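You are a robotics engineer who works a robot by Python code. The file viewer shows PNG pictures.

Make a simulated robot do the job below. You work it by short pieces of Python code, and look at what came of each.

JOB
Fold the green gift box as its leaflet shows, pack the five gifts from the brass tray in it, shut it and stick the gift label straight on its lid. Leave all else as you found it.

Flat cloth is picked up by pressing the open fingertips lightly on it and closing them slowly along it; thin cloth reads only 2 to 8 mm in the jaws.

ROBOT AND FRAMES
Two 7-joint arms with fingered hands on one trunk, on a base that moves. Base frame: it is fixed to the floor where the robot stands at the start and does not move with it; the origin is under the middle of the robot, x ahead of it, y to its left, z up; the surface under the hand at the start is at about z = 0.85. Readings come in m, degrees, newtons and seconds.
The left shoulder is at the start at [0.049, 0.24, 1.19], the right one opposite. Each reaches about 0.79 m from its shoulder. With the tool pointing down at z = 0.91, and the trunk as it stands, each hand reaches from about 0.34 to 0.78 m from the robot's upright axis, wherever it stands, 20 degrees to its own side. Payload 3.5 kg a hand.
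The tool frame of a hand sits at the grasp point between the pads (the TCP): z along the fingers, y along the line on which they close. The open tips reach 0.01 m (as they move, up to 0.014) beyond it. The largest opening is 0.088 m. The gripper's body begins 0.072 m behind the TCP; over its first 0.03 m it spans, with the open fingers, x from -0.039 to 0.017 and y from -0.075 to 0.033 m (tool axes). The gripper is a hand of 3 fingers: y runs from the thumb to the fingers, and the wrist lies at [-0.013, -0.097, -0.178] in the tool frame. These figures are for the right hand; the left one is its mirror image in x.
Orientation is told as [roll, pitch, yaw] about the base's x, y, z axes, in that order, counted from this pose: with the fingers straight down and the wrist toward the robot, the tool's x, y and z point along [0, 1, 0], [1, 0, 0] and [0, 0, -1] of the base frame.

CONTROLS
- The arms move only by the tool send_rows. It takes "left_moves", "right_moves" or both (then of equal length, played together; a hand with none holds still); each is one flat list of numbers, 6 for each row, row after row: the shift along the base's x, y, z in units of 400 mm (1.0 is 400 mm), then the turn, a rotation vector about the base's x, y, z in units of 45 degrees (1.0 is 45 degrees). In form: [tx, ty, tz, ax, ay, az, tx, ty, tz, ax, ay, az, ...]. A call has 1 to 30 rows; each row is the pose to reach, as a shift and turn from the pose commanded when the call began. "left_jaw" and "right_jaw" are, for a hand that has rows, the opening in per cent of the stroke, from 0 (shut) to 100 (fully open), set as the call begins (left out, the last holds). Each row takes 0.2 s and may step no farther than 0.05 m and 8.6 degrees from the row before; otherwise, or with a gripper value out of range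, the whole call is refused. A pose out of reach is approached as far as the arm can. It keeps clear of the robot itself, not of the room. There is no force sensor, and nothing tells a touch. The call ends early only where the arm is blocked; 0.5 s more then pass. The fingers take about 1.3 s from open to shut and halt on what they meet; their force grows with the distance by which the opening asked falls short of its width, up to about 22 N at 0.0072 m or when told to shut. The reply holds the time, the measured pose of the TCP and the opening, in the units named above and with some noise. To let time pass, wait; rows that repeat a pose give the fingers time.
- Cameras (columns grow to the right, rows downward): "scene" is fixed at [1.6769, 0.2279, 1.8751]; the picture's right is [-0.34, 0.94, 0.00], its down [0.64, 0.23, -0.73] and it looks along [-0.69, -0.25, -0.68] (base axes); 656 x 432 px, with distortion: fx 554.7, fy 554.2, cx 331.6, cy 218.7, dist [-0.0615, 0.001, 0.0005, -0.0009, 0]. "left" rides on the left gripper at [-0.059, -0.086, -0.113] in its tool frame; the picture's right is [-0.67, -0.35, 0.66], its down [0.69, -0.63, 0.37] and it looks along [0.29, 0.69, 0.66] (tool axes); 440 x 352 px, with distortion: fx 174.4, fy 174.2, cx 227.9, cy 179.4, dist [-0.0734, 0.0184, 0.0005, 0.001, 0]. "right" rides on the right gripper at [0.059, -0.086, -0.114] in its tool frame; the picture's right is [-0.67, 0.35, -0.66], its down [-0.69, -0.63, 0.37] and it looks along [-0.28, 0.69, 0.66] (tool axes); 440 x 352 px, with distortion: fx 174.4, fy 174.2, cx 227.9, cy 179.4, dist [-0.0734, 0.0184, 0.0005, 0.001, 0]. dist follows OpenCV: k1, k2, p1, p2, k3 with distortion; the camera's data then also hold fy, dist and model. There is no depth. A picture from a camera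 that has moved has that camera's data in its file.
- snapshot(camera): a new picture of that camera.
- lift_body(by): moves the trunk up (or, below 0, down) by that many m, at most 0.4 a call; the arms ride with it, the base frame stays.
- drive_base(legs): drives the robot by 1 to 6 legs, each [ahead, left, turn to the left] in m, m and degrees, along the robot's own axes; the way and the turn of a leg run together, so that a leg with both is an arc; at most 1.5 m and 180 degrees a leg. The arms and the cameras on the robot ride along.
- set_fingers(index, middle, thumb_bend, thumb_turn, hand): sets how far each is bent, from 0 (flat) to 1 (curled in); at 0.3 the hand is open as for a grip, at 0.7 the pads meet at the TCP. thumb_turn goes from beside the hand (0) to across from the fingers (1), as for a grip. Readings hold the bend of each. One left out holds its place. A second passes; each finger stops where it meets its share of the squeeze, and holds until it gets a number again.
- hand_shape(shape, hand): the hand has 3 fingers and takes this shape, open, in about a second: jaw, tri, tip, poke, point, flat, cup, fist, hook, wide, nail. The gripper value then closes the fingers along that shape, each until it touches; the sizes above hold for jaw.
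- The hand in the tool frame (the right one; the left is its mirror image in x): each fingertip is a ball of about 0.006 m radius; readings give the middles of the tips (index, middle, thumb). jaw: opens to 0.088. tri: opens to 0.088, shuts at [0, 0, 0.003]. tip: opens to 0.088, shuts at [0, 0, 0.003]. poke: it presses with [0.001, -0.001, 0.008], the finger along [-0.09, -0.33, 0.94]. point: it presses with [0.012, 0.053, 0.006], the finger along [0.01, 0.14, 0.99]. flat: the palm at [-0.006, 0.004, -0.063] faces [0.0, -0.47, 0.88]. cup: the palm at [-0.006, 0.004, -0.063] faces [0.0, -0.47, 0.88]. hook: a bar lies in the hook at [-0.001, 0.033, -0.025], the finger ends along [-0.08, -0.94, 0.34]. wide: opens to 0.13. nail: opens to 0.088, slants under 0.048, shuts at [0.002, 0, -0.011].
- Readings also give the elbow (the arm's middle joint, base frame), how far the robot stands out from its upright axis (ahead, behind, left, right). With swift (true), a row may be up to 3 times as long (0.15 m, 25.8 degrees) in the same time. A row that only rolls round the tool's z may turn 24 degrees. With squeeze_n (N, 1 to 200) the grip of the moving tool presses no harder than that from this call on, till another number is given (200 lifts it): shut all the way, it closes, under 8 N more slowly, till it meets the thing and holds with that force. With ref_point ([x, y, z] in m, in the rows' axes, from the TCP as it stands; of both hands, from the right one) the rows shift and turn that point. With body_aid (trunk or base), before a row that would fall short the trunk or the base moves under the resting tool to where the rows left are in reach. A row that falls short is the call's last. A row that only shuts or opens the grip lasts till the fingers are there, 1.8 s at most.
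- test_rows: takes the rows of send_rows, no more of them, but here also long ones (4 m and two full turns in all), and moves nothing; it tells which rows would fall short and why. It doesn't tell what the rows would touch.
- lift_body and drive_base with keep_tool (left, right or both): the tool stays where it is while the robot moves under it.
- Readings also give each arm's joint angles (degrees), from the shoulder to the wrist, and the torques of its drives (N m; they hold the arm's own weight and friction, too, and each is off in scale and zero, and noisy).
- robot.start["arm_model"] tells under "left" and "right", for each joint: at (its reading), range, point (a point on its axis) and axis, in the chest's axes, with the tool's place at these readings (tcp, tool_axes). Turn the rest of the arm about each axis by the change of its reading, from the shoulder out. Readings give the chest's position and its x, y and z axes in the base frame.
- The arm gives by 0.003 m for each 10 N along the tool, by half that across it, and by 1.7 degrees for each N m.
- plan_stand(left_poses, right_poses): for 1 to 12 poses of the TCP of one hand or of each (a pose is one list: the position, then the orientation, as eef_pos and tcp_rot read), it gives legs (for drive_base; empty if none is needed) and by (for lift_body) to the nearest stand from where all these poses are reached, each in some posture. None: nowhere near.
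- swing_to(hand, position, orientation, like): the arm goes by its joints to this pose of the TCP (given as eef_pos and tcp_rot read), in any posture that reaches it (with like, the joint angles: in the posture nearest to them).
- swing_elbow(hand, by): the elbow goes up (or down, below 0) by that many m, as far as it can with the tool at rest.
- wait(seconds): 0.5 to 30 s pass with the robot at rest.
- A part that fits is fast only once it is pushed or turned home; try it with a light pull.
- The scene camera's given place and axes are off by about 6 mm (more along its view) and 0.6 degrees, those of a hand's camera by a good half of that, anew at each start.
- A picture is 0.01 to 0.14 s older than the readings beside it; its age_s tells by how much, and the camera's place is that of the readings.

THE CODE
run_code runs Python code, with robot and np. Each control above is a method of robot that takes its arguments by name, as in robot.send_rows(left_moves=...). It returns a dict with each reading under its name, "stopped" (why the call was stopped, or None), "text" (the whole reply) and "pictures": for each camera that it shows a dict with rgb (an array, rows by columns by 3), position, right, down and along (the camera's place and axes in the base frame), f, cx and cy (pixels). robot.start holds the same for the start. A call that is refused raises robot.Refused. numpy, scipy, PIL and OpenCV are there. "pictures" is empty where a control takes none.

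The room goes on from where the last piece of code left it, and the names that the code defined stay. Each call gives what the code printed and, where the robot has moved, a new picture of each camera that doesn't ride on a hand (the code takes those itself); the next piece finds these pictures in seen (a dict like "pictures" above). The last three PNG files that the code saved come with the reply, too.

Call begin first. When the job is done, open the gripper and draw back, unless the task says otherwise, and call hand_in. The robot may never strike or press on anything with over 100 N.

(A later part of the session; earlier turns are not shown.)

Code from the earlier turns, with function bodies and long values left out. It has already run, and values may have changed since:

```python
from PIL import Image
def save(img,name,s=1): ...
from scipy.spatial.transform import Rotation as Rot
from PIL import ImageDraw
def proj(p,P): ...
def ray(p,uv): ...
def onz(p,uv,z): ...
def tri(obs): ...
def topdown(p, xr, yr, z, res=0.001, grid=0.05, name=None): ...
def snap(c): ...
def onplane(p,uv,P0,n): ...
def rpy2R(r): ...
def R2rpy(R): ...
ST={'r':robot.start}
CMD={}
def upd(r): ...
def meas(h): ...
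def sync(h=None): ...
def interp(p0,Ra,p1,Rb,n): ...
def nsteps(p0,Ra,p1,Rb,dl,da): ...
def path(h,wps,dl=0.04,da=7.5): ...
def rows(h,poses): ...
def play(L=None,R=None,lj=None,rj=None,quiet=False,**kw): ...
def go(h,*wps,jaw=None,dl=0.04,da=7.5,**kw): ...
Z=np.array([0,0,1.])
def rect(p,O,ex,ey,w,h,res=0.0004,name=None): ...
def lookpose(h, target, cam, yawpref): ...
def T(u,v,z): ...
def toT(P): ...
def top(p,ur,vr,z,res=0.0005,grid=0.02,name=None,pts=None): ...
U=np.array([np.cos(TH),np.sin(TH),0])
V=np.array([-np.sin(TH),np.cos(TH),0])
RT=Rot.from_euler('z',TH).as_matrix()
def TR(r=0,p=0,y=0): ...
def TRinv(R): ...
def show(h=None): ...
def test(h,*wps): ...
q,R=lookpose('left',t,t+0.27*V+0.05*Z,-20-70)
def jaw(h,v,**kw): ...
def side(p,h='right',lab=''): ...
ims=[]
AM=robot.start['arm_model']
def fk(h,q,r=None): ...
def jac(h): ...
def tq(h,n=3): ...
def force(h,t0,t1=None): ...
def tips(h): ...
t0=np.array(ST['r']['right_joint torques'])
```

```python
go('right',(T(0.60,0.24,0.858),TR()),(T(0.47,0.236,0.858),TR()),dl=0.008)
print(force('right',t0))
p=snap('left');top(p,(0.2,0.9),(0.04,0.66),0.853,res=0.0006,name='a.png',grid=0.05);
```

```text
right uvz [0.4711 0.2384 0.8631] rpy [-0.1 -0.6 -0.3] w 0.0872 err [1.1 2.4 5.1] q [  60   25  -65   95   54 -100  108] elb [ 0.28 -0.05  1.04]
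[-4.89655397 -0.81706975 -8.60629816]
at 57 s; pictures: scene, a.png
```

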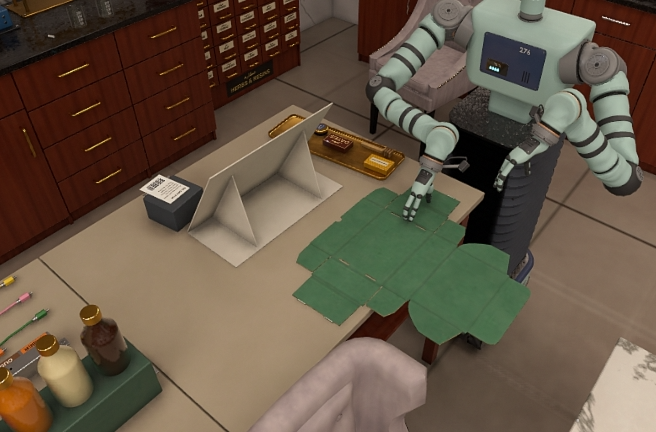

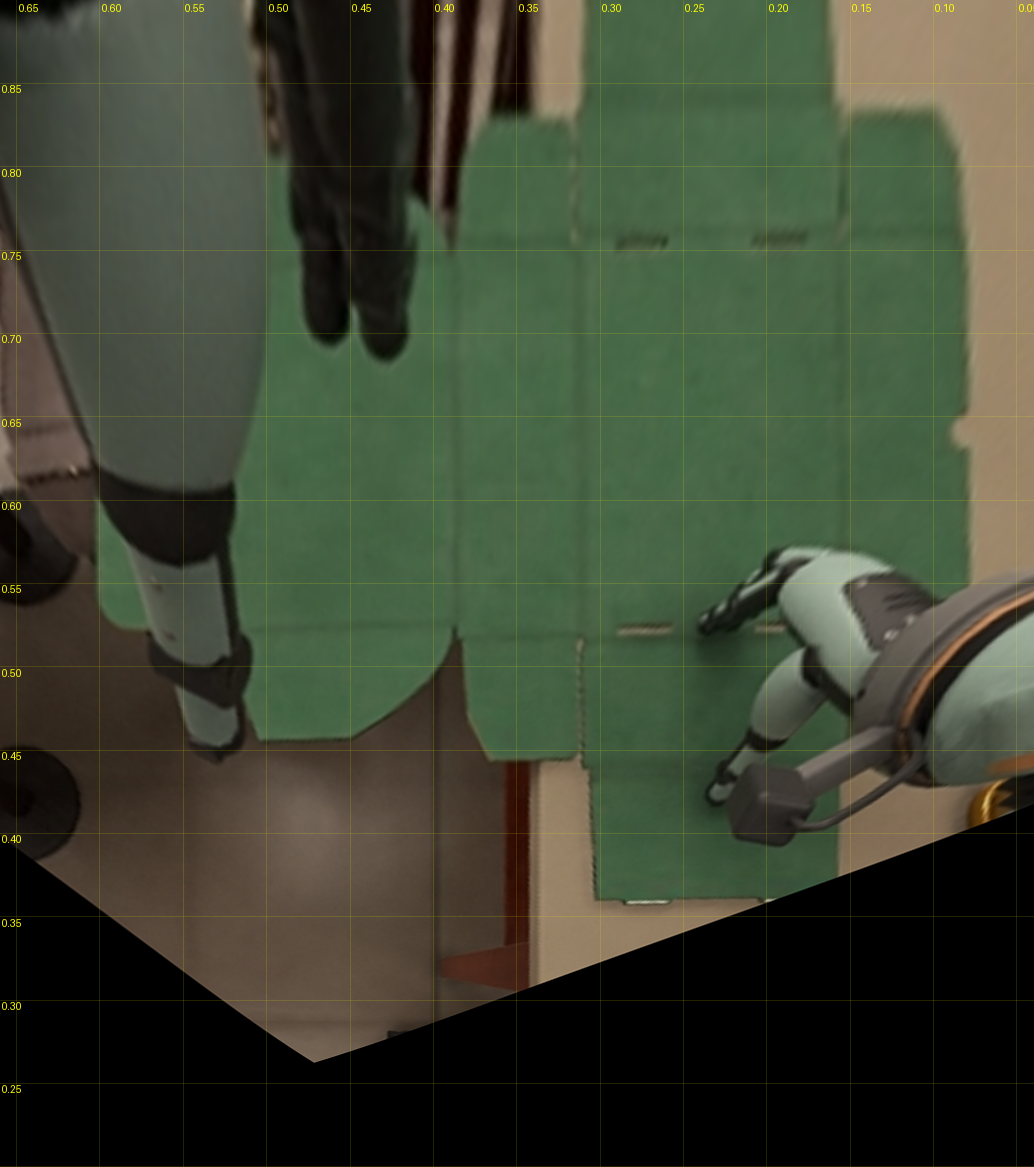

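```python
def avgpose(h,n=4):
    P=[];Rs=[];Tq=[]
    for i in range(n):
        upd(robot.wait(seconds=0.5));p,R=meas(h);P.append(p);Rs.append(R);Tq.append(ST['r'][h+'_joint torques'])
    return np.mean(P,0),Rot.from_matrix(np.array(Rs)).mean().as_matrix(),np.mean(Tq,0)
def resync(h,n=3):
    upd(robot.wait(seconds=0.5))
    p,R,t=avgpose(h,n);print('resync',h,(toT(p-CMD[h][0])*1000).round(1));CMD[h]=(p,R);return t
print(tips('right'))
go('right',(T(0.47,0.236,0.875),TR()),dl=0.008)
p,R,t0=avgpose('right');print(toT(p))
go('right',(T(0.60,0.236,0.875),TR()),dl=0.02)
p,R,t0=avgpose('right');print(toT(p))
print(ST['r']['chest position'])
```

```text
[[0.51905693 0.24281757 0.86069356]
 [0.52118532 0.22900609 0.86064069]
 [0.42010971 0.23824014 0.86226665]]
right uvz [0.4698 0.2391 0.8775] rpy [ 0.   0.1 -0.2] w 0.0866 err [-0.2  3.1  2.5] q [  62   26  -64   96   57 -103  109] elb [ 0.28 -0.04  1.05]
[0.46977475 0.23911693 0.877275  ]
right uvz [0.5985 0.2387 0.877 ] rpy [ 0.   0.2 -0.2] w 0.0871 err [-1.5  2.7  2. ] q [ 72  16 -62  57  55 -76  81] elb [0.3  0.02 1.09]
[0.59992396 0.23843828 0.87605   ]
[0.0515, 0.2467, 1.1912]
at 64 s; pictures: scene
```

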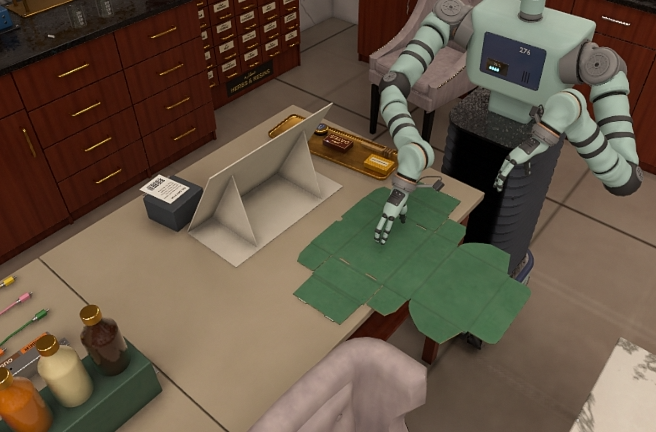

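```python
t0=resync('right')
go('right',(T(0.60,0.236,0.865),TR()),(T(0.60,0.236,0.855),TR()),dl=0.005);print(force('right',t0),tips('right'))
go('right',(T(0.55,0.236,0.854),TR()),dl=0.005);print(force('right',t0),tips('right'))
p=snap('left');top(p,(0.3,0.9),(0.04,0.66),0.853,res=0.0008,name='a.png',grid=0.05);
```

```text
resync right [-0.1  2.4  1.1]
right uvz [0.6    0.2356 0.86  ] rpy [-0.6 -1.1  0.2] w 0.0863 err [-0.  -0.4  5. ] q [ 71  15 -63  54  52 -72  80] elb [0.3  0.02 1.08]
[  3.62334352   1.15756471 -13.16924666] [[0.6479079  0.24039776 0.85797104]
 [0.64993434 0.22641599 0.85915578]
 [0.54891143 0.23536918 0.85771932]]
right uvz [0.5535 0.2358 0.8611] rpy [-0.5 -1.4  0.3] w 0.0769 err [ 3.5 -0.2  7.1] q [ 67  21 -64  73  52 -83  92] elb [ 0.29 -0.01  1.06]
[ -6.1821316    0.97950848 -16.23028444] [[0.60243817 0.2410864  0.86045172]
 [0.60394972 0.2265807  0.85901296]
 [0.50716705 0.2358964  0.859164  ]]
at 71 s; pictures: scene, a.png
```

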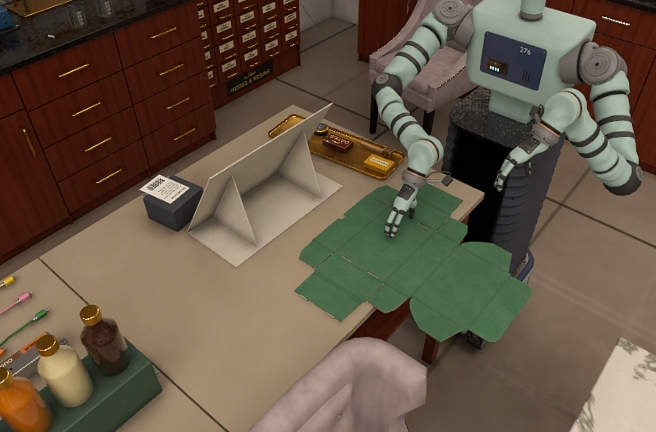

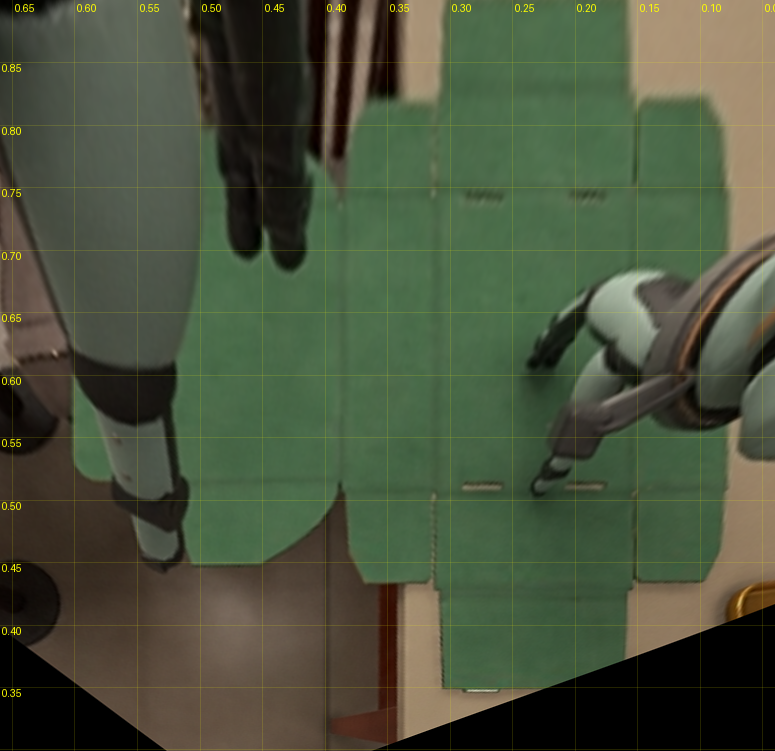

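```python
go('right',(T(0.553,0.236,0.87),TR()),(T(0.42,0.15,1.05),TR()),dl=0.02)
t=T(0.42,0.15,1.06)
q,R=lookpose('left',t,t+0.15*V+0.01*Z-0.01*U,-20-70)
print(toT(q),TRinv(R))
for tp in ([0,0.062,0],[0,-0.057,0],[0,0.03,-0.07]):print(toT(q+R@np.array(tp)))
test('left',(q,R));
```

```text
right uvz [0.4195 0.1508 1.0494] rpy [-0.3 -0.1  0.3] w 0.0804 err [-0.5  0.8 -0.6] q [  75   50  -54  124   94 -123  123] elb [ 0.28 -0.14  1.17]
[0.50433665 0.19266604 1.01123762] [-11.44685505 -32.14442341 -62.94876065]
[0.52821115 0.14591309 1.04422504]
[0.4823875  0.23564858 0.98091047]
[0.51166003 0.20887123 1.08529003]
every row is in reach
at 78 s; pictures: scene
```

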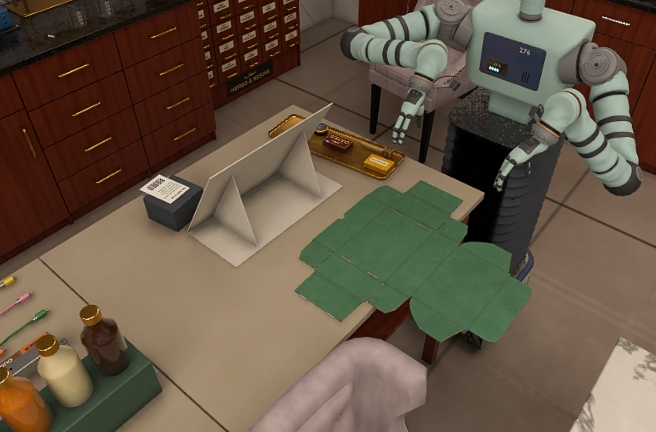

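```python
go('left',(q+0.06*V+0.03*Z,R),(q,R))
def side2(p,h='right',lab=''):
    P,Rm=meas(h);res=0.0002
    im=rect(p,P-0.07*Rm[:,1]-0.05*Rm[:,2],Rm[:,1],Rm[:,2],0.14,0.07,res=res)
    I=Image.fromarray(im);d=ImageDraw.Draw(I,'RGBA')
    for y in np.arange(-0.06,0.07,0.01):
        c=(y+0.07)/res;d.line([(c,0),(c,I.height)],fill=(255,255,0,30));d.text((c,0),'%d'%round(y*1000),fill='yellow')
    for z in np.arange(-0.04,0.02,0.01):
        c=(z+0.05)/res;d.line([(0,c),(I.width,c)],fill=(255,255,0,30));d.text((0,c),'%d'%round(z*1000),fill='yellow')
    for tp in ST['r'][h+'_fingertips']:
        c=((tp[1]+0.07)/res,(tp[2]+0.05)/res);d.ellipse([c[0]-2,c[1]-2,c[0]+2,c[1]+2],outline='red')
    d.text((300,20),lab,fill='white')
    print(lab,ST['r'][h+'_fingertips'],ST['r'][h+'_bend'],ST['r'][h+'_width'])
    return np.array(I)
ims=[]
upd(robot.hand_shape(shape='jaw',hand='right'));ims.append(side2(snap('left'),lab='jaw'))
upd(robot.hand_shape(shape='nail',hand='right'));ims.append(side2(snap('left'),lab='nail100'))
for j in [55,25]:
    jaw('right',j);upd(robot.wait(seconds=0.5));ims.append(side2(snap('left'),lab='nail%d'%j))
save(np.vstack([np.hstack(ims[:2]),np.hstack(ims[2:])]),'a.png')
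save(snap('right')['rgb'],'b.png',2.5)
```

```text
left uvz [0.5048 0.1952 1.0092] rpy [-12.  -32.  -63.1] w 0.0878 err [ 0.5  2.6 -2. ] q [ 48  12 -16  85  91 -74  -8] elb [0.24 0.5  0.99]
jaw [[0.005, 0.0489, 0.0018], [-0.0085, 0.0507, 0.0036], [-0.0003, -0.0499, 0.0007]] [0.32, 0.3, 0.33, 0.97] 0.0804
nail100 [[-0.0006, 0.049, 0.0022], [-0.008, -0.0029, -0.0363], [-0.0008, -0.0508, 0.0013]] [0.31, 0.9, 0.33, 0.97] 0.0783
nail55 [[0.0001, 0.0301, -0.0107], [-0.0085, -0.0026, -0.0401], [0.0005, -0.0305, -0.0117]] [0.55, 0.93, 0.38, 1.0] 0.0487
nail25 [[0.0019, 0.0175, -0.0117], [-0.0082, -0.0035, -0.0393], [0.0017, -0.0179, -0.0113]] [0.71, 0.93, 0.5, 1.0] 0.0224
at 90 s; pictures: scene, a.png, b.png
```

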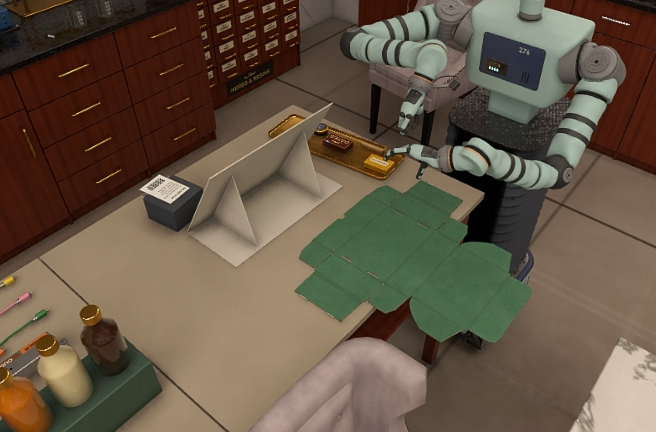

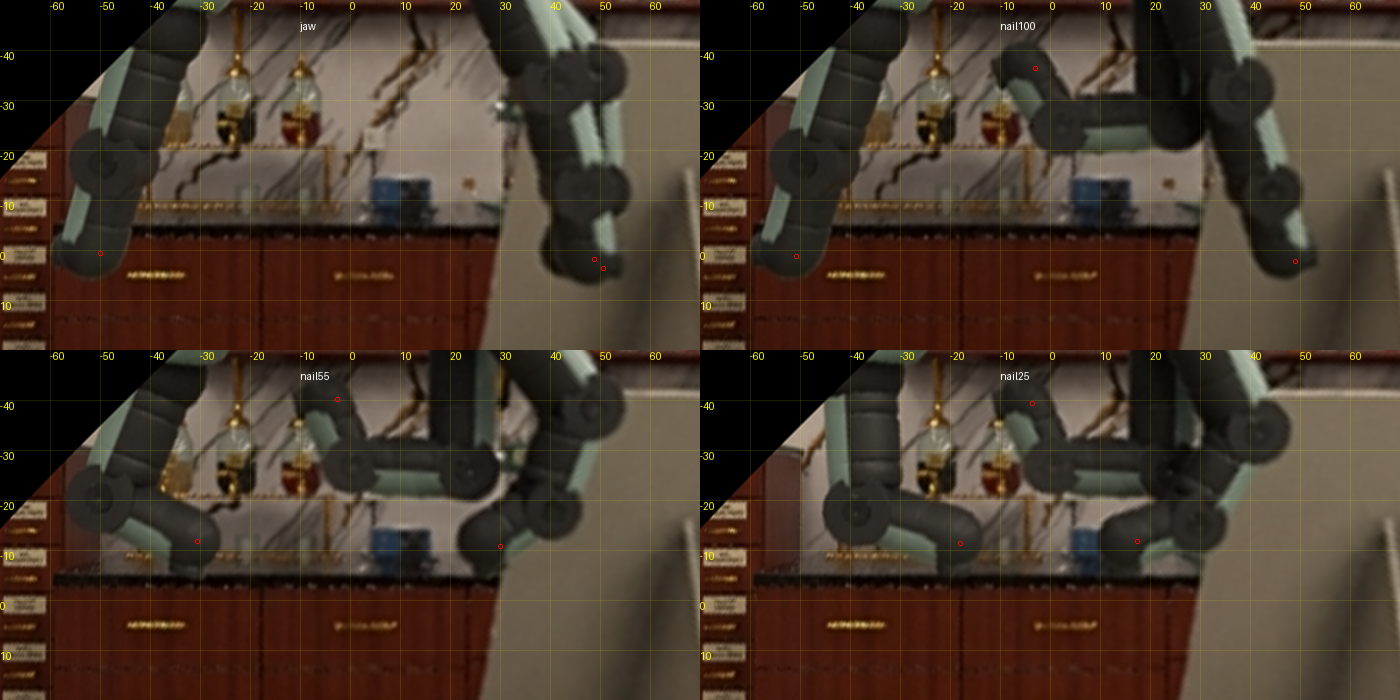

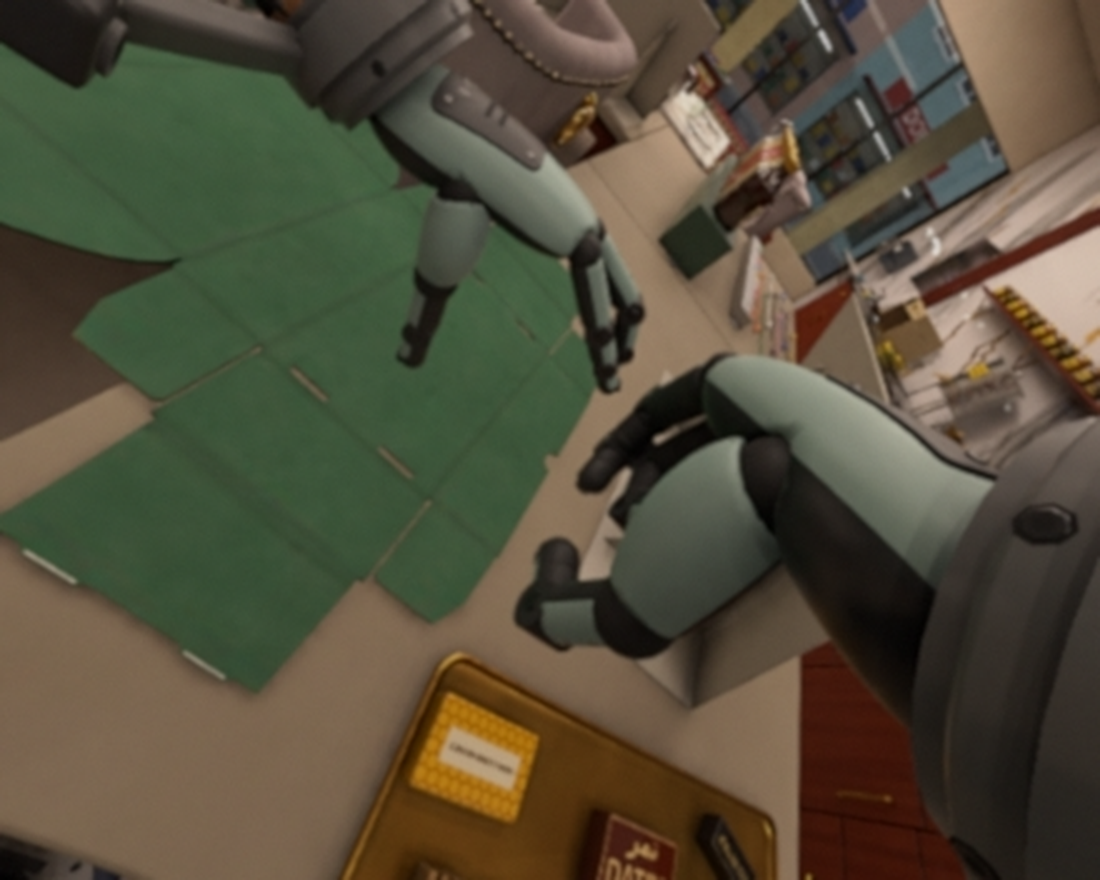

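```python
LH=0.1215;WH=0.0785;H=0.074;EH=0.119
def Tm(R=np.eye(3),t=(0,0,0)):
    M=np.eye(4);M[:3,:3]=R;M[:3,3]=t;return M
def child(M,org,out,ang):
    # child frame: x = outward, y = along hinge, z = inner face normal; folds toward +z
    out=np.array(out,float);y=np.cross([0,0,1.],out);R=np.array([out,y,[0,0,1.]]).T
    return M@Tm(R@Rot.from_euler('y',-ang,degrees=True).as_matrix(),org)
BOX=dict(u=0.6265,v=0.2345,z=0.853,yaw=0,roll=0,pitch=0,F=0,B=0,Fn=0,Ff=0,Bn=0,Bf=0,N=0,N1=0,N2=0,X=0,X1=0,X2=0,L=0,Dn=0,Df=0,K=0)
def boxM(b): return Tm(RT@Rot.from_euler('xyz',[b['roll'],b['pitch'],b['yaw']],degrees=True).as_matrix(),T(b['u'],b['v'],b['z']))
def frames(b):
    M=boxM(b);f={'base':M}
    f['F']=child(M,(0,-WH,0),(0,-1,0),b['F']);f['B']=child(M,(0,WH,0),(0,1,0),b['B'])
    f['Fn']=child(f['F'],(0,-EH,0),(0,-1,0),b['Fn']);f['Ff']=child(f['F'],(0,EH,0),(0,1,0),b['Ff'])
    f['Bn']=child(f['B'],(0,EH,0),(0,1,0),b['Bn']);f['Bf']=child(f['B'],(0,-EH,0),(0,-1,0),b['Bf'])
    for k,s in (('N',-1),('X',1)):
        f[k]=child(M,(s*LH,0,0),(s,0,0),b[k]);f[k+'1']=child(f[k],(0.075,0,0),(1,0,0),b[k+'1']);f[k+'2']=child(f[k+'1'],(0.009,0,0),(1,0,0),b[k+'2'])
    f['L']=child(f['B'],(H,0,0),(1,0,0),b['L'])
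    f['Dn']=child(f['L'],(0,0.1085,0),(0,1,0),b['Dn']);f['Df']=child(f['L'],(0,-0.1085,0),(0,-1,0),b['Df'])
    f['K']=child(f['L'],(0.151,0,0),(1,0,0),b['K'])
    return f
ear=np.array([(0,0.002),(0.072,0.002),(0.072,0.053),(0.046,0.067),(0,0.071)])
dust=np.array([(0,0.002),(0.015,0.006),(0.035,0.02),(0.052,0.043),(0.065,0.072),(0.065,0.122),(0,0.143)])
mir=lambda a:a*[1,-1]
rc=lambda x,y0,y1=None:np.array([(0,-y0),(x,-(y1 or y0)),(x,y1 or y0),(0,y0)])
POLY={'base':np.array([(-LH,-WH),(LH,-WH),(LH,WH),(-LH,WH)]),'F':rc(H,EH),'B':rc(H,EH),'Fn':ear,'Ff':mir(ear),'Bn':mir(ear),'Bf':ear,
 'N':rc(0.075,0.0775),'X':rc(0.075,0.0775),'N1':rc(0.009,0.074),'X1':rc(0.009,0.074),'N2':rc(0.072,0.074,0.0715),'X2':rc(0.072,0.074,0.0715),
 'L':rc(0.151,0.1085),'Dn':mir(dust),'Df':dust,'K':np.array([(0,-0.103),(0.05,-0.103),(0.066,-0.088),(0.066,0.088),(0.05,0.103),(0,0.103)])}
def P3(M,xy,z=0): 
    xy=np.atleast_2d(xy);return (np.c_[xy,np.full(len(xy),z),np.ones(len(xy))]@M.T)[:,:3]
def polys(b):
    f=frames(b);return {k:P3(f[k],POLY[k]) for k in POLY}
def overlay(p,b=None,name=None,s=2.5,crop=None,only=None,gam=1):
    rgb=p['rgb']
    if gam!=1: rgb=(255*(rgb/255.)**gam).astype(np.uint8)
    x0,y0,x1,y1=crop or (0,0,rgb.shape[1],rgb.shape[0])
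    I=Image.fromarray(rgb[y0:y1,x0:x1]).resize((int((x1-x0)*s),int((y1-y0)*s)),Image.LANCZOS);d=ImageDraw.Draw(I,'RGBA')
    if b:
      for k,P in polys(b).items():
        if only and k not in only:continue
        Q=np.vstack([np.linspace(P[i],P[(i+1)%len(P)],8) for i in range(len(P))])
        uv=proj(p,Q)
        for i in range(len(uv)-1):
            if uv[i,0]>-5e3 and uv[i+1,0]>-5e3:
                d.line([tuple((uv[i]+0.5-[x0,y0])*s),tuple((uv[i+1]+0.5-[x0,y0])*s)],fill=(255,60,200,170),width=1)
    if name:I.save(name)
    return I
go('left',(q+0.08*V+0.03*Z,R),(T(0.55,0.372,1.0),TR()))
upd(robot.hand_shape(shape='point',hand='right'))
t0=resync('left')
p=snap('left');LA=p
overlay(p,BOX,'a.png');top(p,(0.3,0.92),(0.02,0.5),0.853,res=0.0006,name='b.png',grid=0.05);
```

```text
left uvz [0.5508 0.3747 0.9987] rpy [ 0.2  0.1 -0.1] w 0.0878 err [ 0.8  2.7 -1.3] q [  56   26  -26   94   64 -117   79] elb [0.27 0.56 1.04]
resync left [ 0.7  2.7 -1.4]
at 97 s; pictures: scene, a.png, b.png
```

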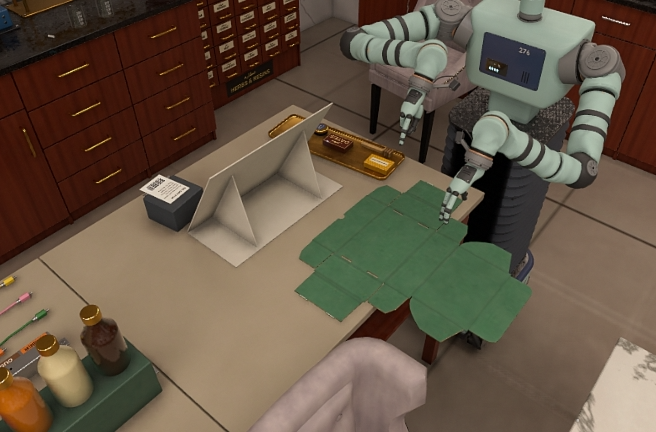

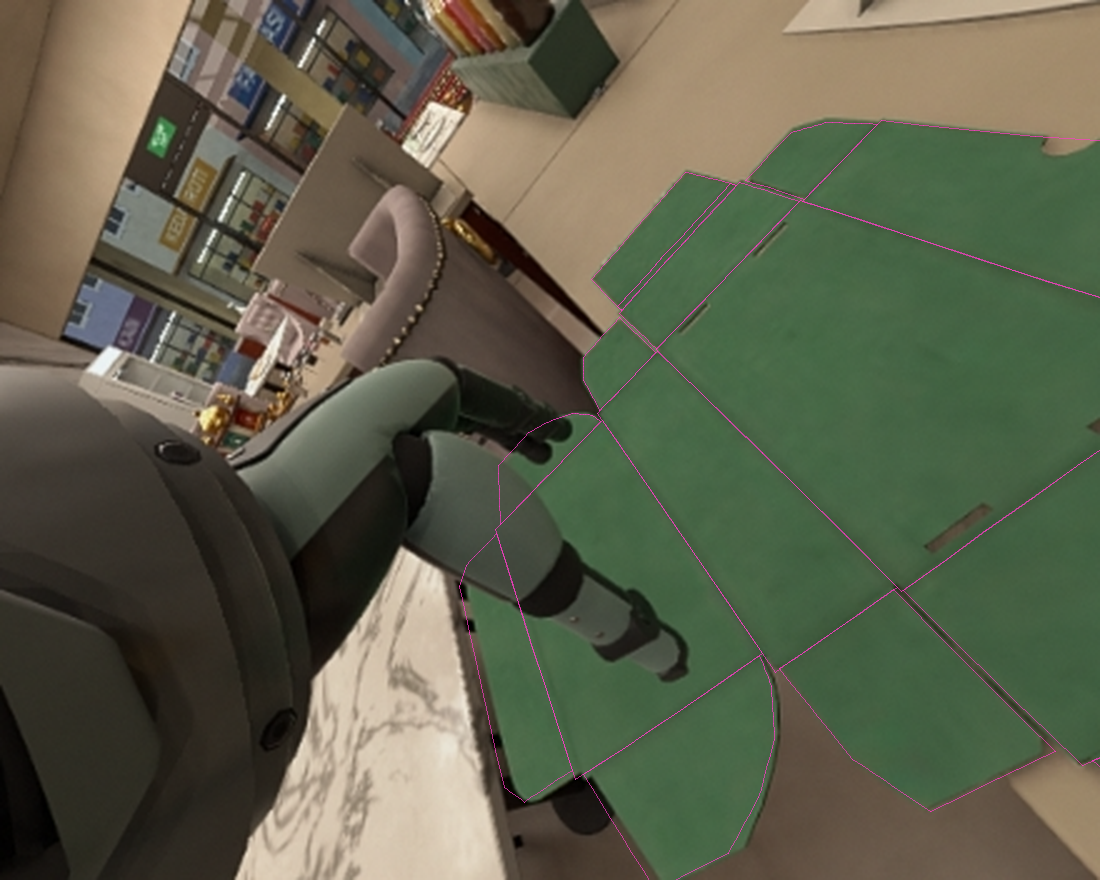

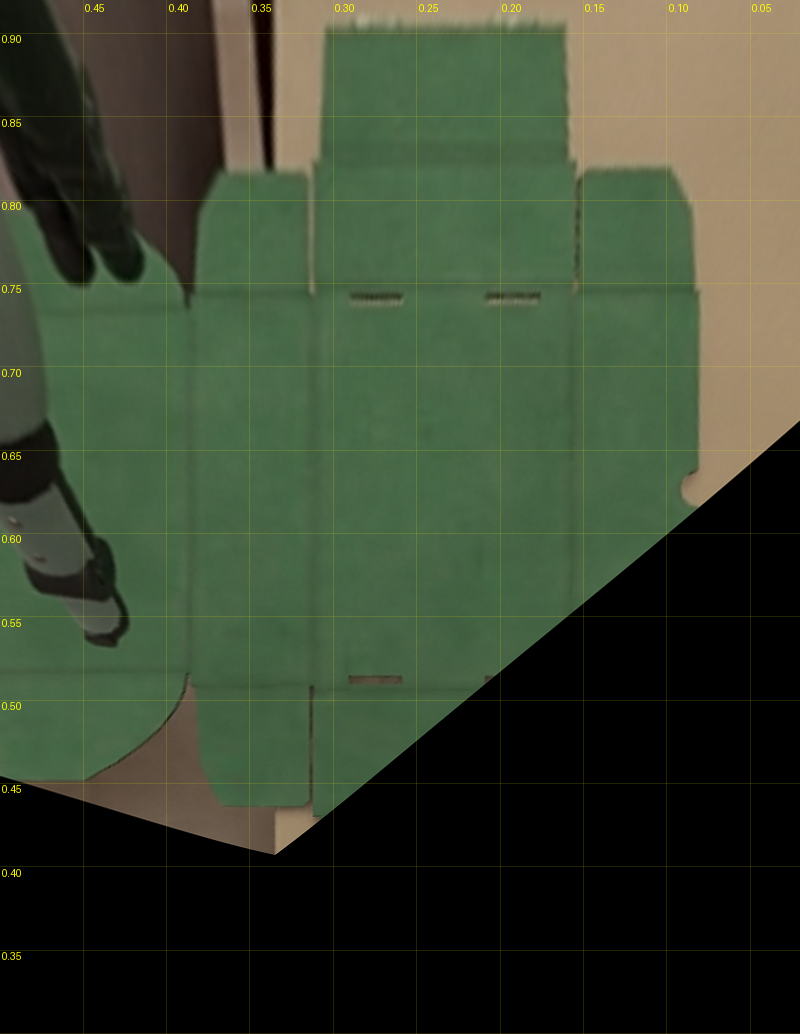

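```python
def tipoff(h,i=0): return np.array(ST['r'][h+'_fingertips'][i])
OFF={'right':np.array([0.012,0.0544,0.0009]),'left':np.array([-0.012,0.0544,0.0009])}
def tp(h,u,v,z,R,off=None):
    o=OFF[h] if off is None else np.array(off)
    return (T(u,v,z)-R@o,R)
print(tipoff('right'))
Rr=TR(40,0,0)
test('right',tp('right',0.53,0.058,0.95,Rr),tp('right',0.55,0.058,0.864,Rr))
go('right',tp('right',0.50,0.09,1.0,Rr),tp('right',0.55,0.058,0.93,Rr),tp('right',0.55,0.058,0.88,Rr))
resync('right')
go('right',tp('right',0.55,0.058,0.863,Rr),dl=0.01);print(tips('right'))
go('left',(T(0.60,0.371,0.90),TR()),(T(0.60,0.371,0.868),TR()),dl=0.02);print(tips('left'))
go('left',(T(0.60,0.371,0.858),TR()),dl=0.002);print(tips('left'))
overlay(snap('left'),BOX,'a.png');overlay(snap('right'),BOX,'b.png');
```

```text
[0.0123 0.0522 0.0005]
every row is in reach
right uvz [0.496  0.0496 0.8724] rpy [40.  -0.1 -0.1] w 0.0 err [ 0.4  1.3 -0.6] q [ 27  48 -27  96  78 -48  51] elb [ 0.14 -0.2   1.01]
resync right [ 0.9  1.4 -0.3]
right uvz [0.4955 0.0473 0.8567] rpy [40.1 -0.2 -0.1] w 0.0 err [-0.1 -0.9  0.7] q [ 26  47 -27  93  78 -47  48] elb [ 0.13 -0.19  1.  ]
[[0.54764936 0.05696835 0.86442243]
 [0.48958326 0.00966161 0.88822706]
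 [0.5210585  0.04422493 0.88402043]]
left uvz [0.6005 0.3707 0.8666] rpy [-0.1  0.  -0.2] w 0.0878 err [ 0.5 -0.3 -1.4] q [ 54  22 -34  70  45 -82  62] elb [0.26 0.54 1.02]
[[0.6494041  0.36616215 0.86450768]
 [0.65114911 0.37905559 0.86418517]
 [0.55031867 0.37050909 0.8651007 ]]
left uvz [0.6016 0.3698 0.8584] rpy [ 0.  -0.1  0.3] w 0.0877 err [ 1.6 -1.2  0.4] q [ 53  21 -34  68  43 -80  63] elb [0.26 0.54 1.02]
[[0.65051083 0.36570065 0.85638535]
 [0.65214378 0.37860938 0.85608832]
 [0.55139034 0.36918171 0.85681239]]
at 106 s; pictures: scene, a.png, b.png
```

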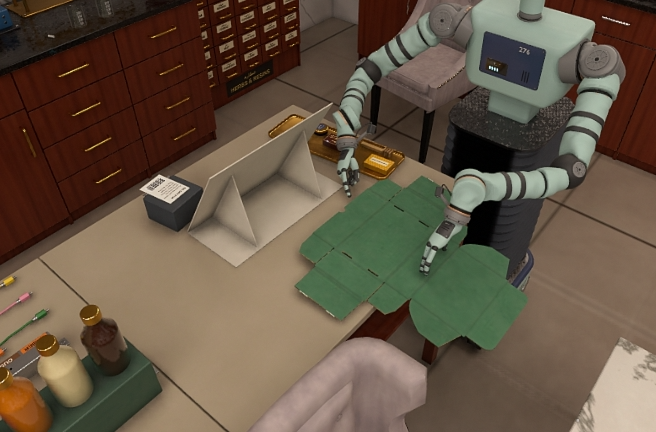

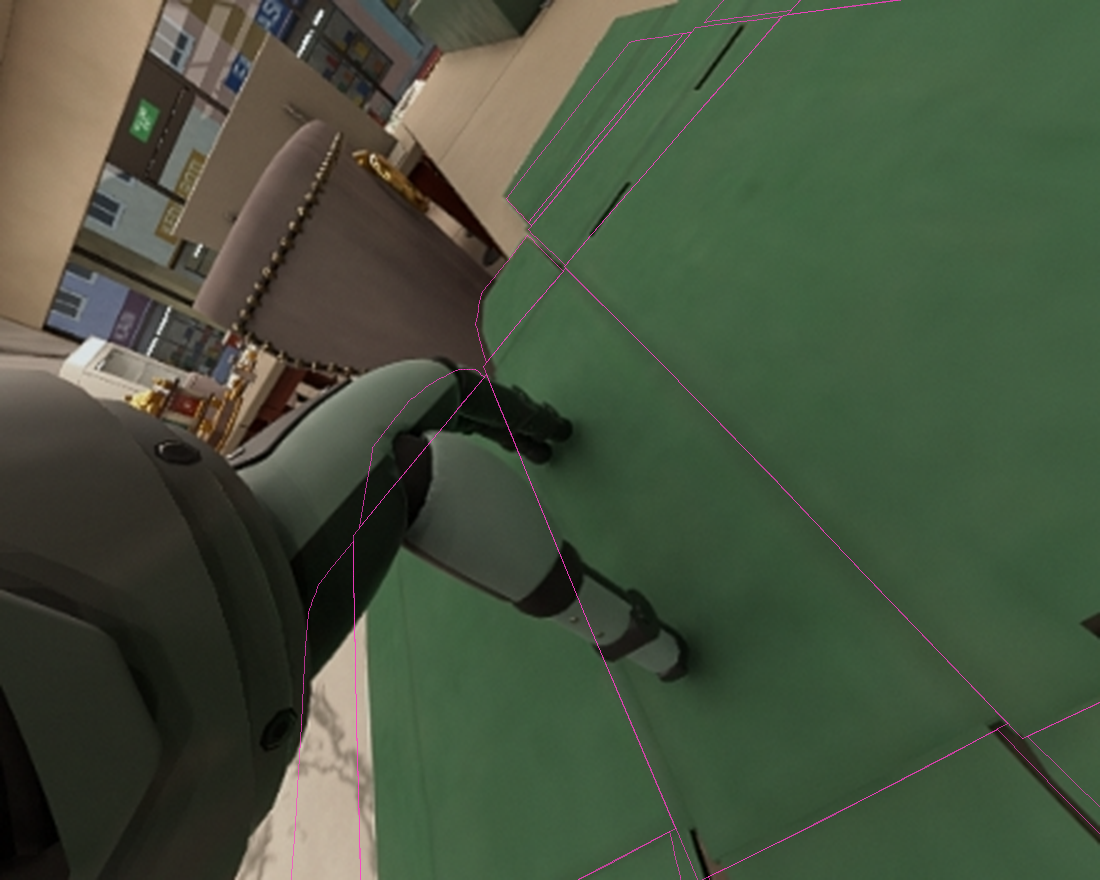

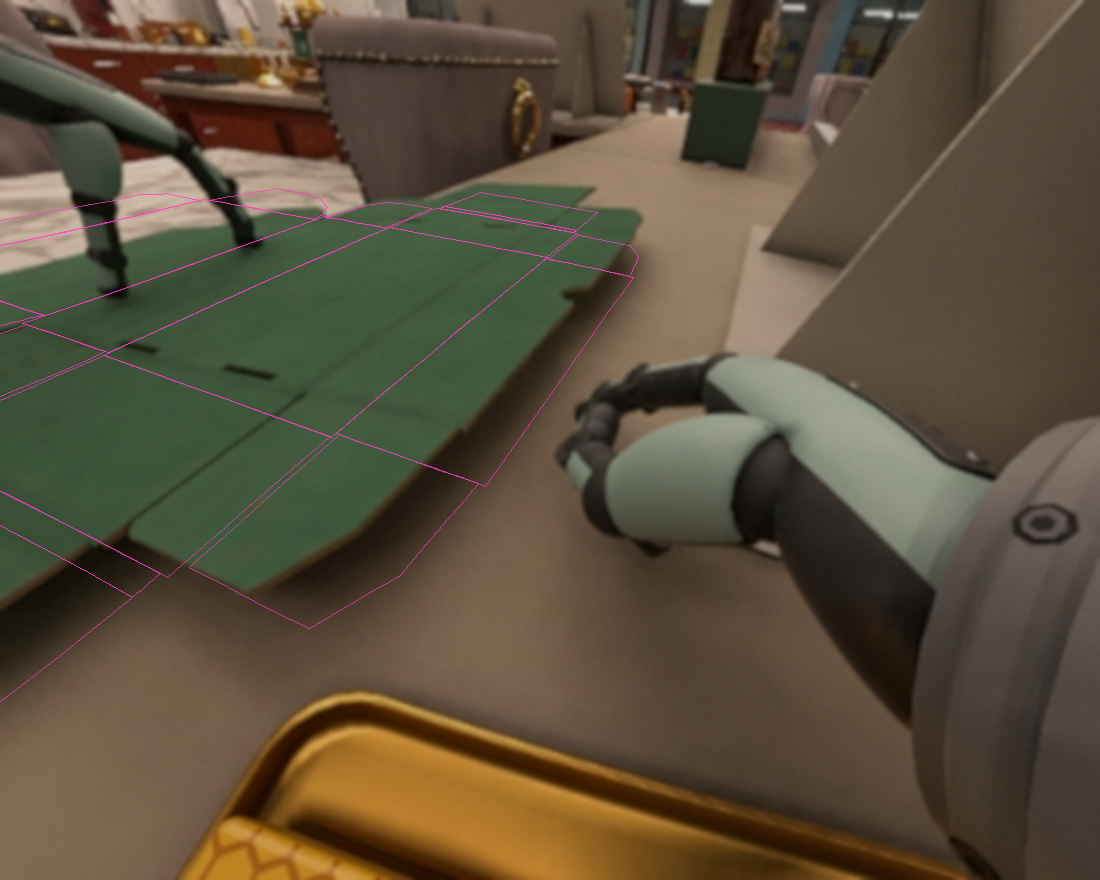

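```python
def fitbox(b,keys,obs,verbose=True):
    # obs: list of (pic, panel, (x,y) local, (px,py) in shown image, scale)
    from scipy.optimize import least_squares
    sc=np.array([0.001 if k in 'uvz' else 1 for k in keys])
    def res(x):
        c=dict(b);c.update({k:b[k]+x[i]*sc[i] for i,k in enumerate(keys)});f=frames(c);o=[]
        for p,k,xy,uv,s in obs: o+=list(proj(p,P3(f[k],xy)[0])-(np.array(uv)/s-0.5))
        return np.array(o+list(x*0.003))
    r=least_squares(res,np.zeros(len(keys)));c=dict(b);c.update({k:b[k]+r.x[i]*sc[i] for i,k in enumerate(keys)})
    if verbose:print({k:round(c[k],4) for k in keys},'res',r.fun[:-len(keys)].round(1))
    return c
p=snap('right');print(toT(onplane(p,(467/2.5,430/2.5),T(0.5075,0,0),U)))
go('left',(T(0.60,0.371,0.8555),TR()),dl=0.001)
p=snap('right');overlay(p,BOX,'b.png');
```

```text
[0.5075     0.08704709 0.87992625]
left uvz [0.6002 0.3715 0.8551] rpy [ 0.  -0.1  0.3] w 0.0878 err [ 0.2  0.5 -0.4] q [ 53  21 -34  68  43 -80  62] elb [0.26 0.54 1.02]
at 106 s; pictures: scene, b.png
```

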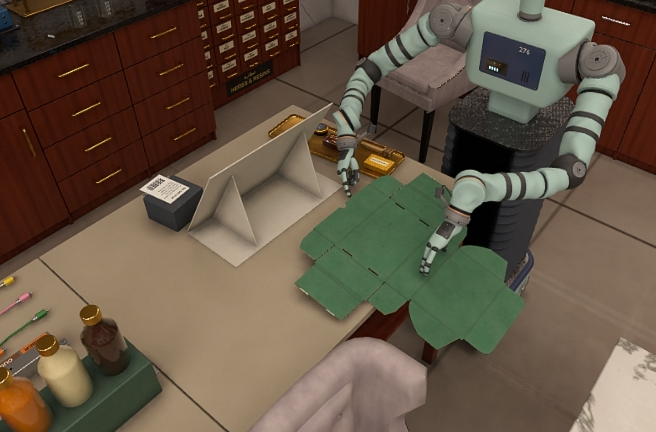

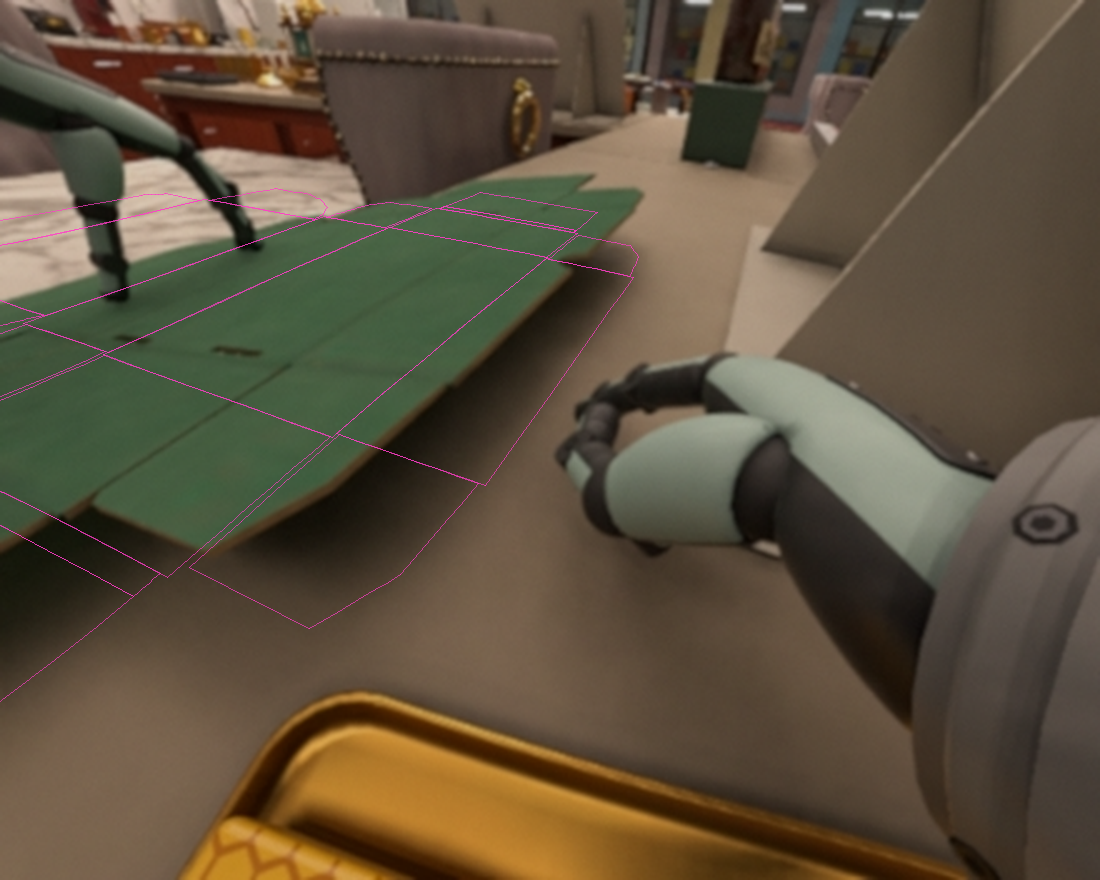

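```python
go('right',tp('right',0.552,0.104,0.863,Rr),dl=0.01);print(tips('right'))
go('left',(T(0.60,0.371,0.868),TR()),dl=0.002,quiet=True)
go('left',(T(0.60,0.371,0.92),TR()),(T(0.60,0.25,0.92),TR(0,0,-30)),dl=0.03)
p=snap('right');overlay(p,BOX,'a.png');
tl0=avgpose('left',2)[2];tr0=avgpose('right',2)[2]
go('left',(T(0.60,0.25,0.88),TR(0,0,-30)),dl=0.01,quiet=True)
go('left',(T(0.60,0.25,0.858),TR(0,0,-30)),dl=0.003);print(tips('left'),force('left',tl0),force('right',tr0))
p=snap('right');overlay(p,BOX,'b.png');
p=snap('left');overlay(p,BOX,'c.png');
```

```text
right uvz [0.4964 0.0931 0.8567] rpy [39.9 -0.1 -0.1] w 0.0 err [-1.2 -1.2  0.7] q [ 28  42 -29  95  68 -49  56] elb [ 0.15 -0.17  0.99]
[[0.5486292  0.1027255  0.86429734]
 [0.49060459 0.05550277 0.88836847]
 [0.52207263 0.09005083 0.88398621]]
left uvz [0.6013 0.2496 0.9194] rpy [ -0.4   0.1 -29.9] w 0.0878 err [ 1.3 -0.4 -0.6] q [ 65  13 -34  59  59 -77  33] elb [0.29 0.48 1.06]
left uvz [0.6026 0.2487 0.8631] rpy [ -0.3  -1.3 -29.9] w 0.0878 err [ 2.6 -1.3  5.1] q [ 62  11 -36  52  54 -65  27] elb [0.28 0.47 1.05]
[[0.64303578 0.21909142 0.86165932]
 [0.65070588 0.23083146 0.86180414]
 [0.55889243 0.27336561 0.8604636 ]] [  1.80349891  -1.53803701 -17.38909622] [ 0.64755019 -0.03072301  4.60366419]
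at 117 s; pictures: scene, a.png, b.png, c.png
```

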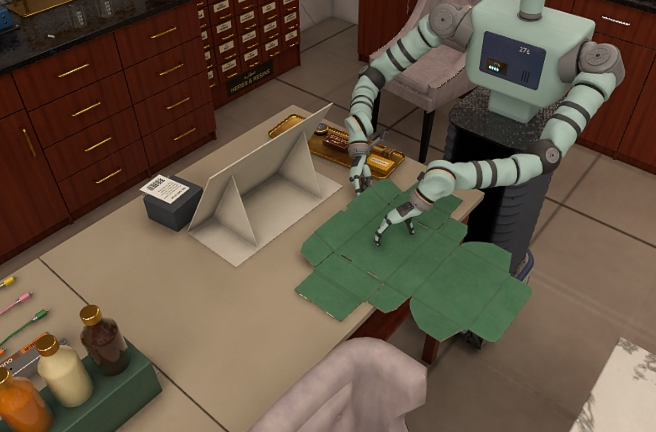

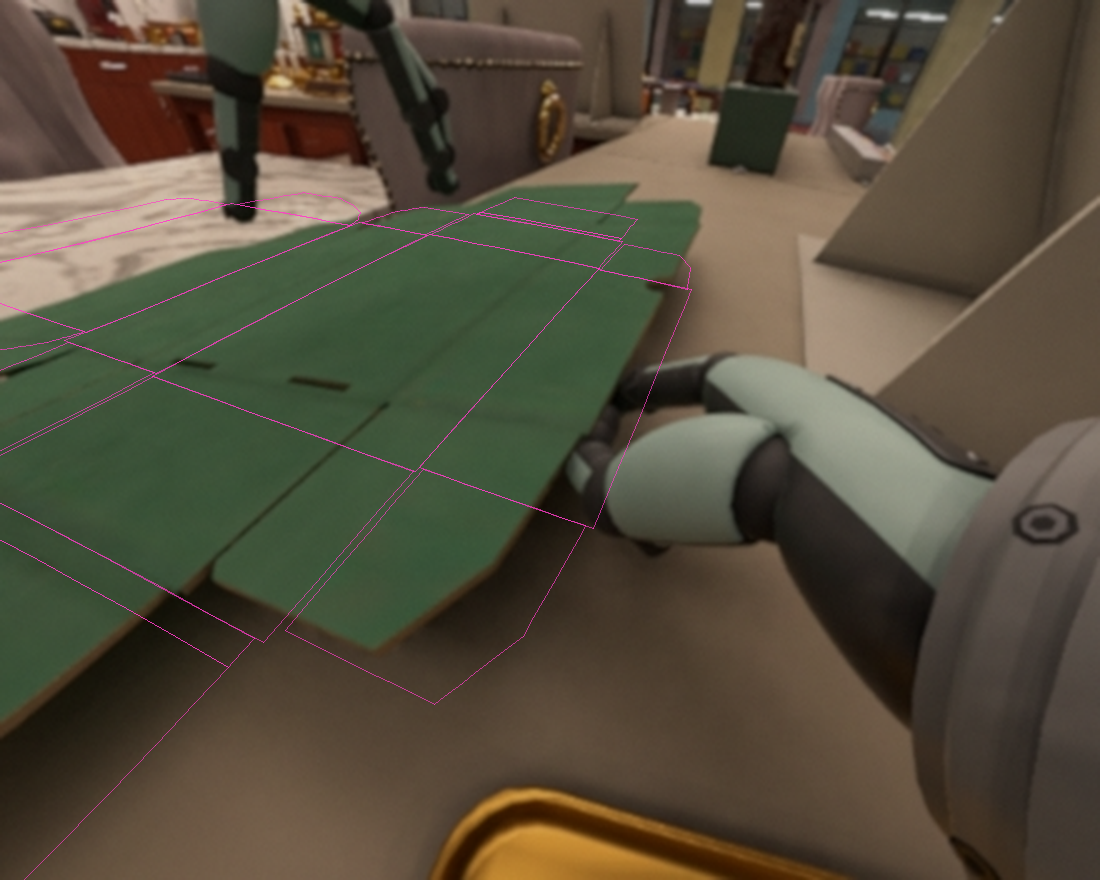

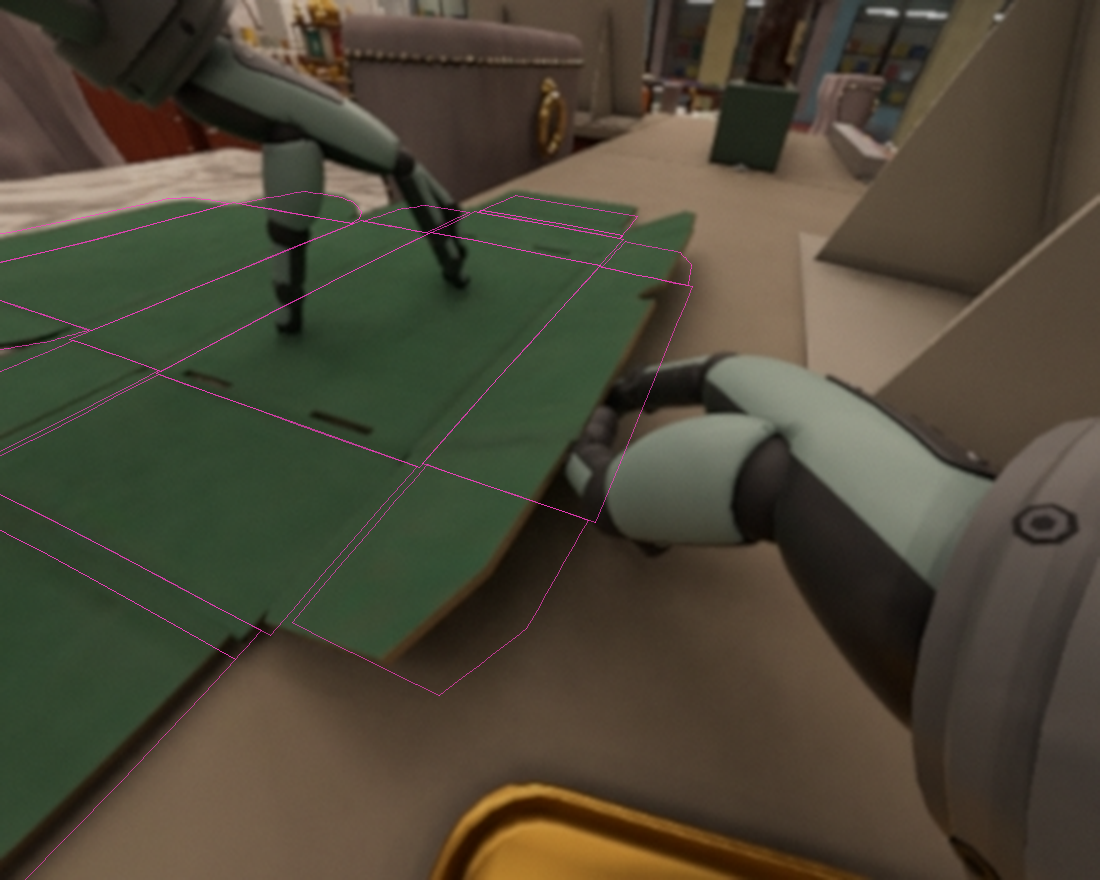

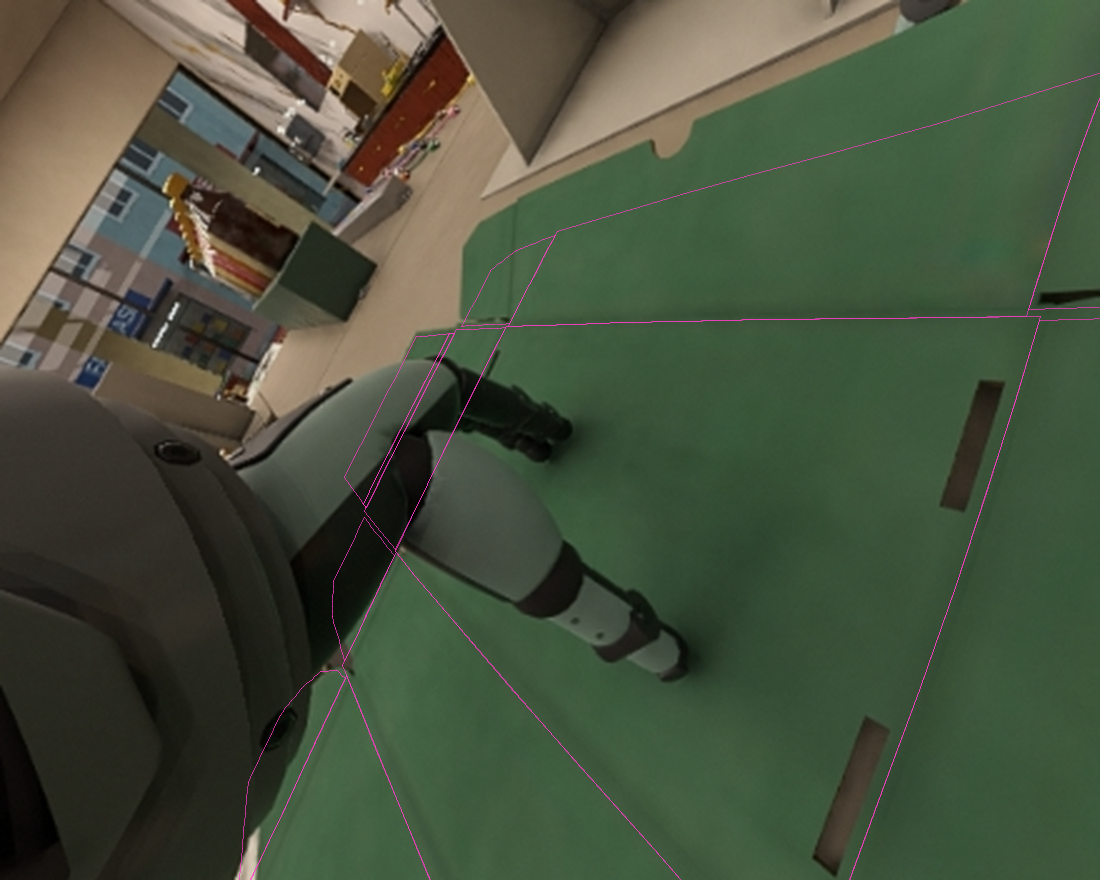

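```python
def arcF(phis,r=0.06,u=0.552,R=None,vh=0.156):
    return [tp('right',u,vh-r*np.cos(np.radians(a)),0.853+r*np.sin(np.radians(a)),Rr if R is None else R) for a in phis]
go('right',*arcF([20],0.056),*arcF(np.arange(28,83,6)),dl=0.008);print(force('left',tl0),force('right',tr0),tips('right')[0])
pa=snap('left');overlay(pa,dict(BOX,F=90),'a.png')
go('right',*arcF([70,60,50,40],0.065),tp('right',0.552,0.075,0.90,Rr),dl=0.012)
pb=snap('left');overlay(pb,dict(BOX,F=60),'b.png');pc=snap('right');overlay(pc,dict(BOX,F=60),'c.png');
```

```text
right uvz [0.4975 0.1356 0.9071] rpy [40.   0.  -0.4] w 0.0809 err [-0.1 -2.2  1.7] q [ 33  39 -29 102  64 -60  71] elb [ 0.17 -0.16  0.99]
[ -0.83935152  -3.12637959 -12.50413985] [3.91093084 6.28586556 1.00760119] [0.55012819 0.14419725 0.91511987]
right uvz [0.496  0.0641 0.8934] rpy [40.  -0.2  0. ] w 0.0809 err [-1.6 -1.1  0.4] q [ 29  48 -26  98  76 -52  57] elb [ 0.14 -0.2   1.  ]
at 122 s; pictures: scene, a.png, b.png, c.png
```

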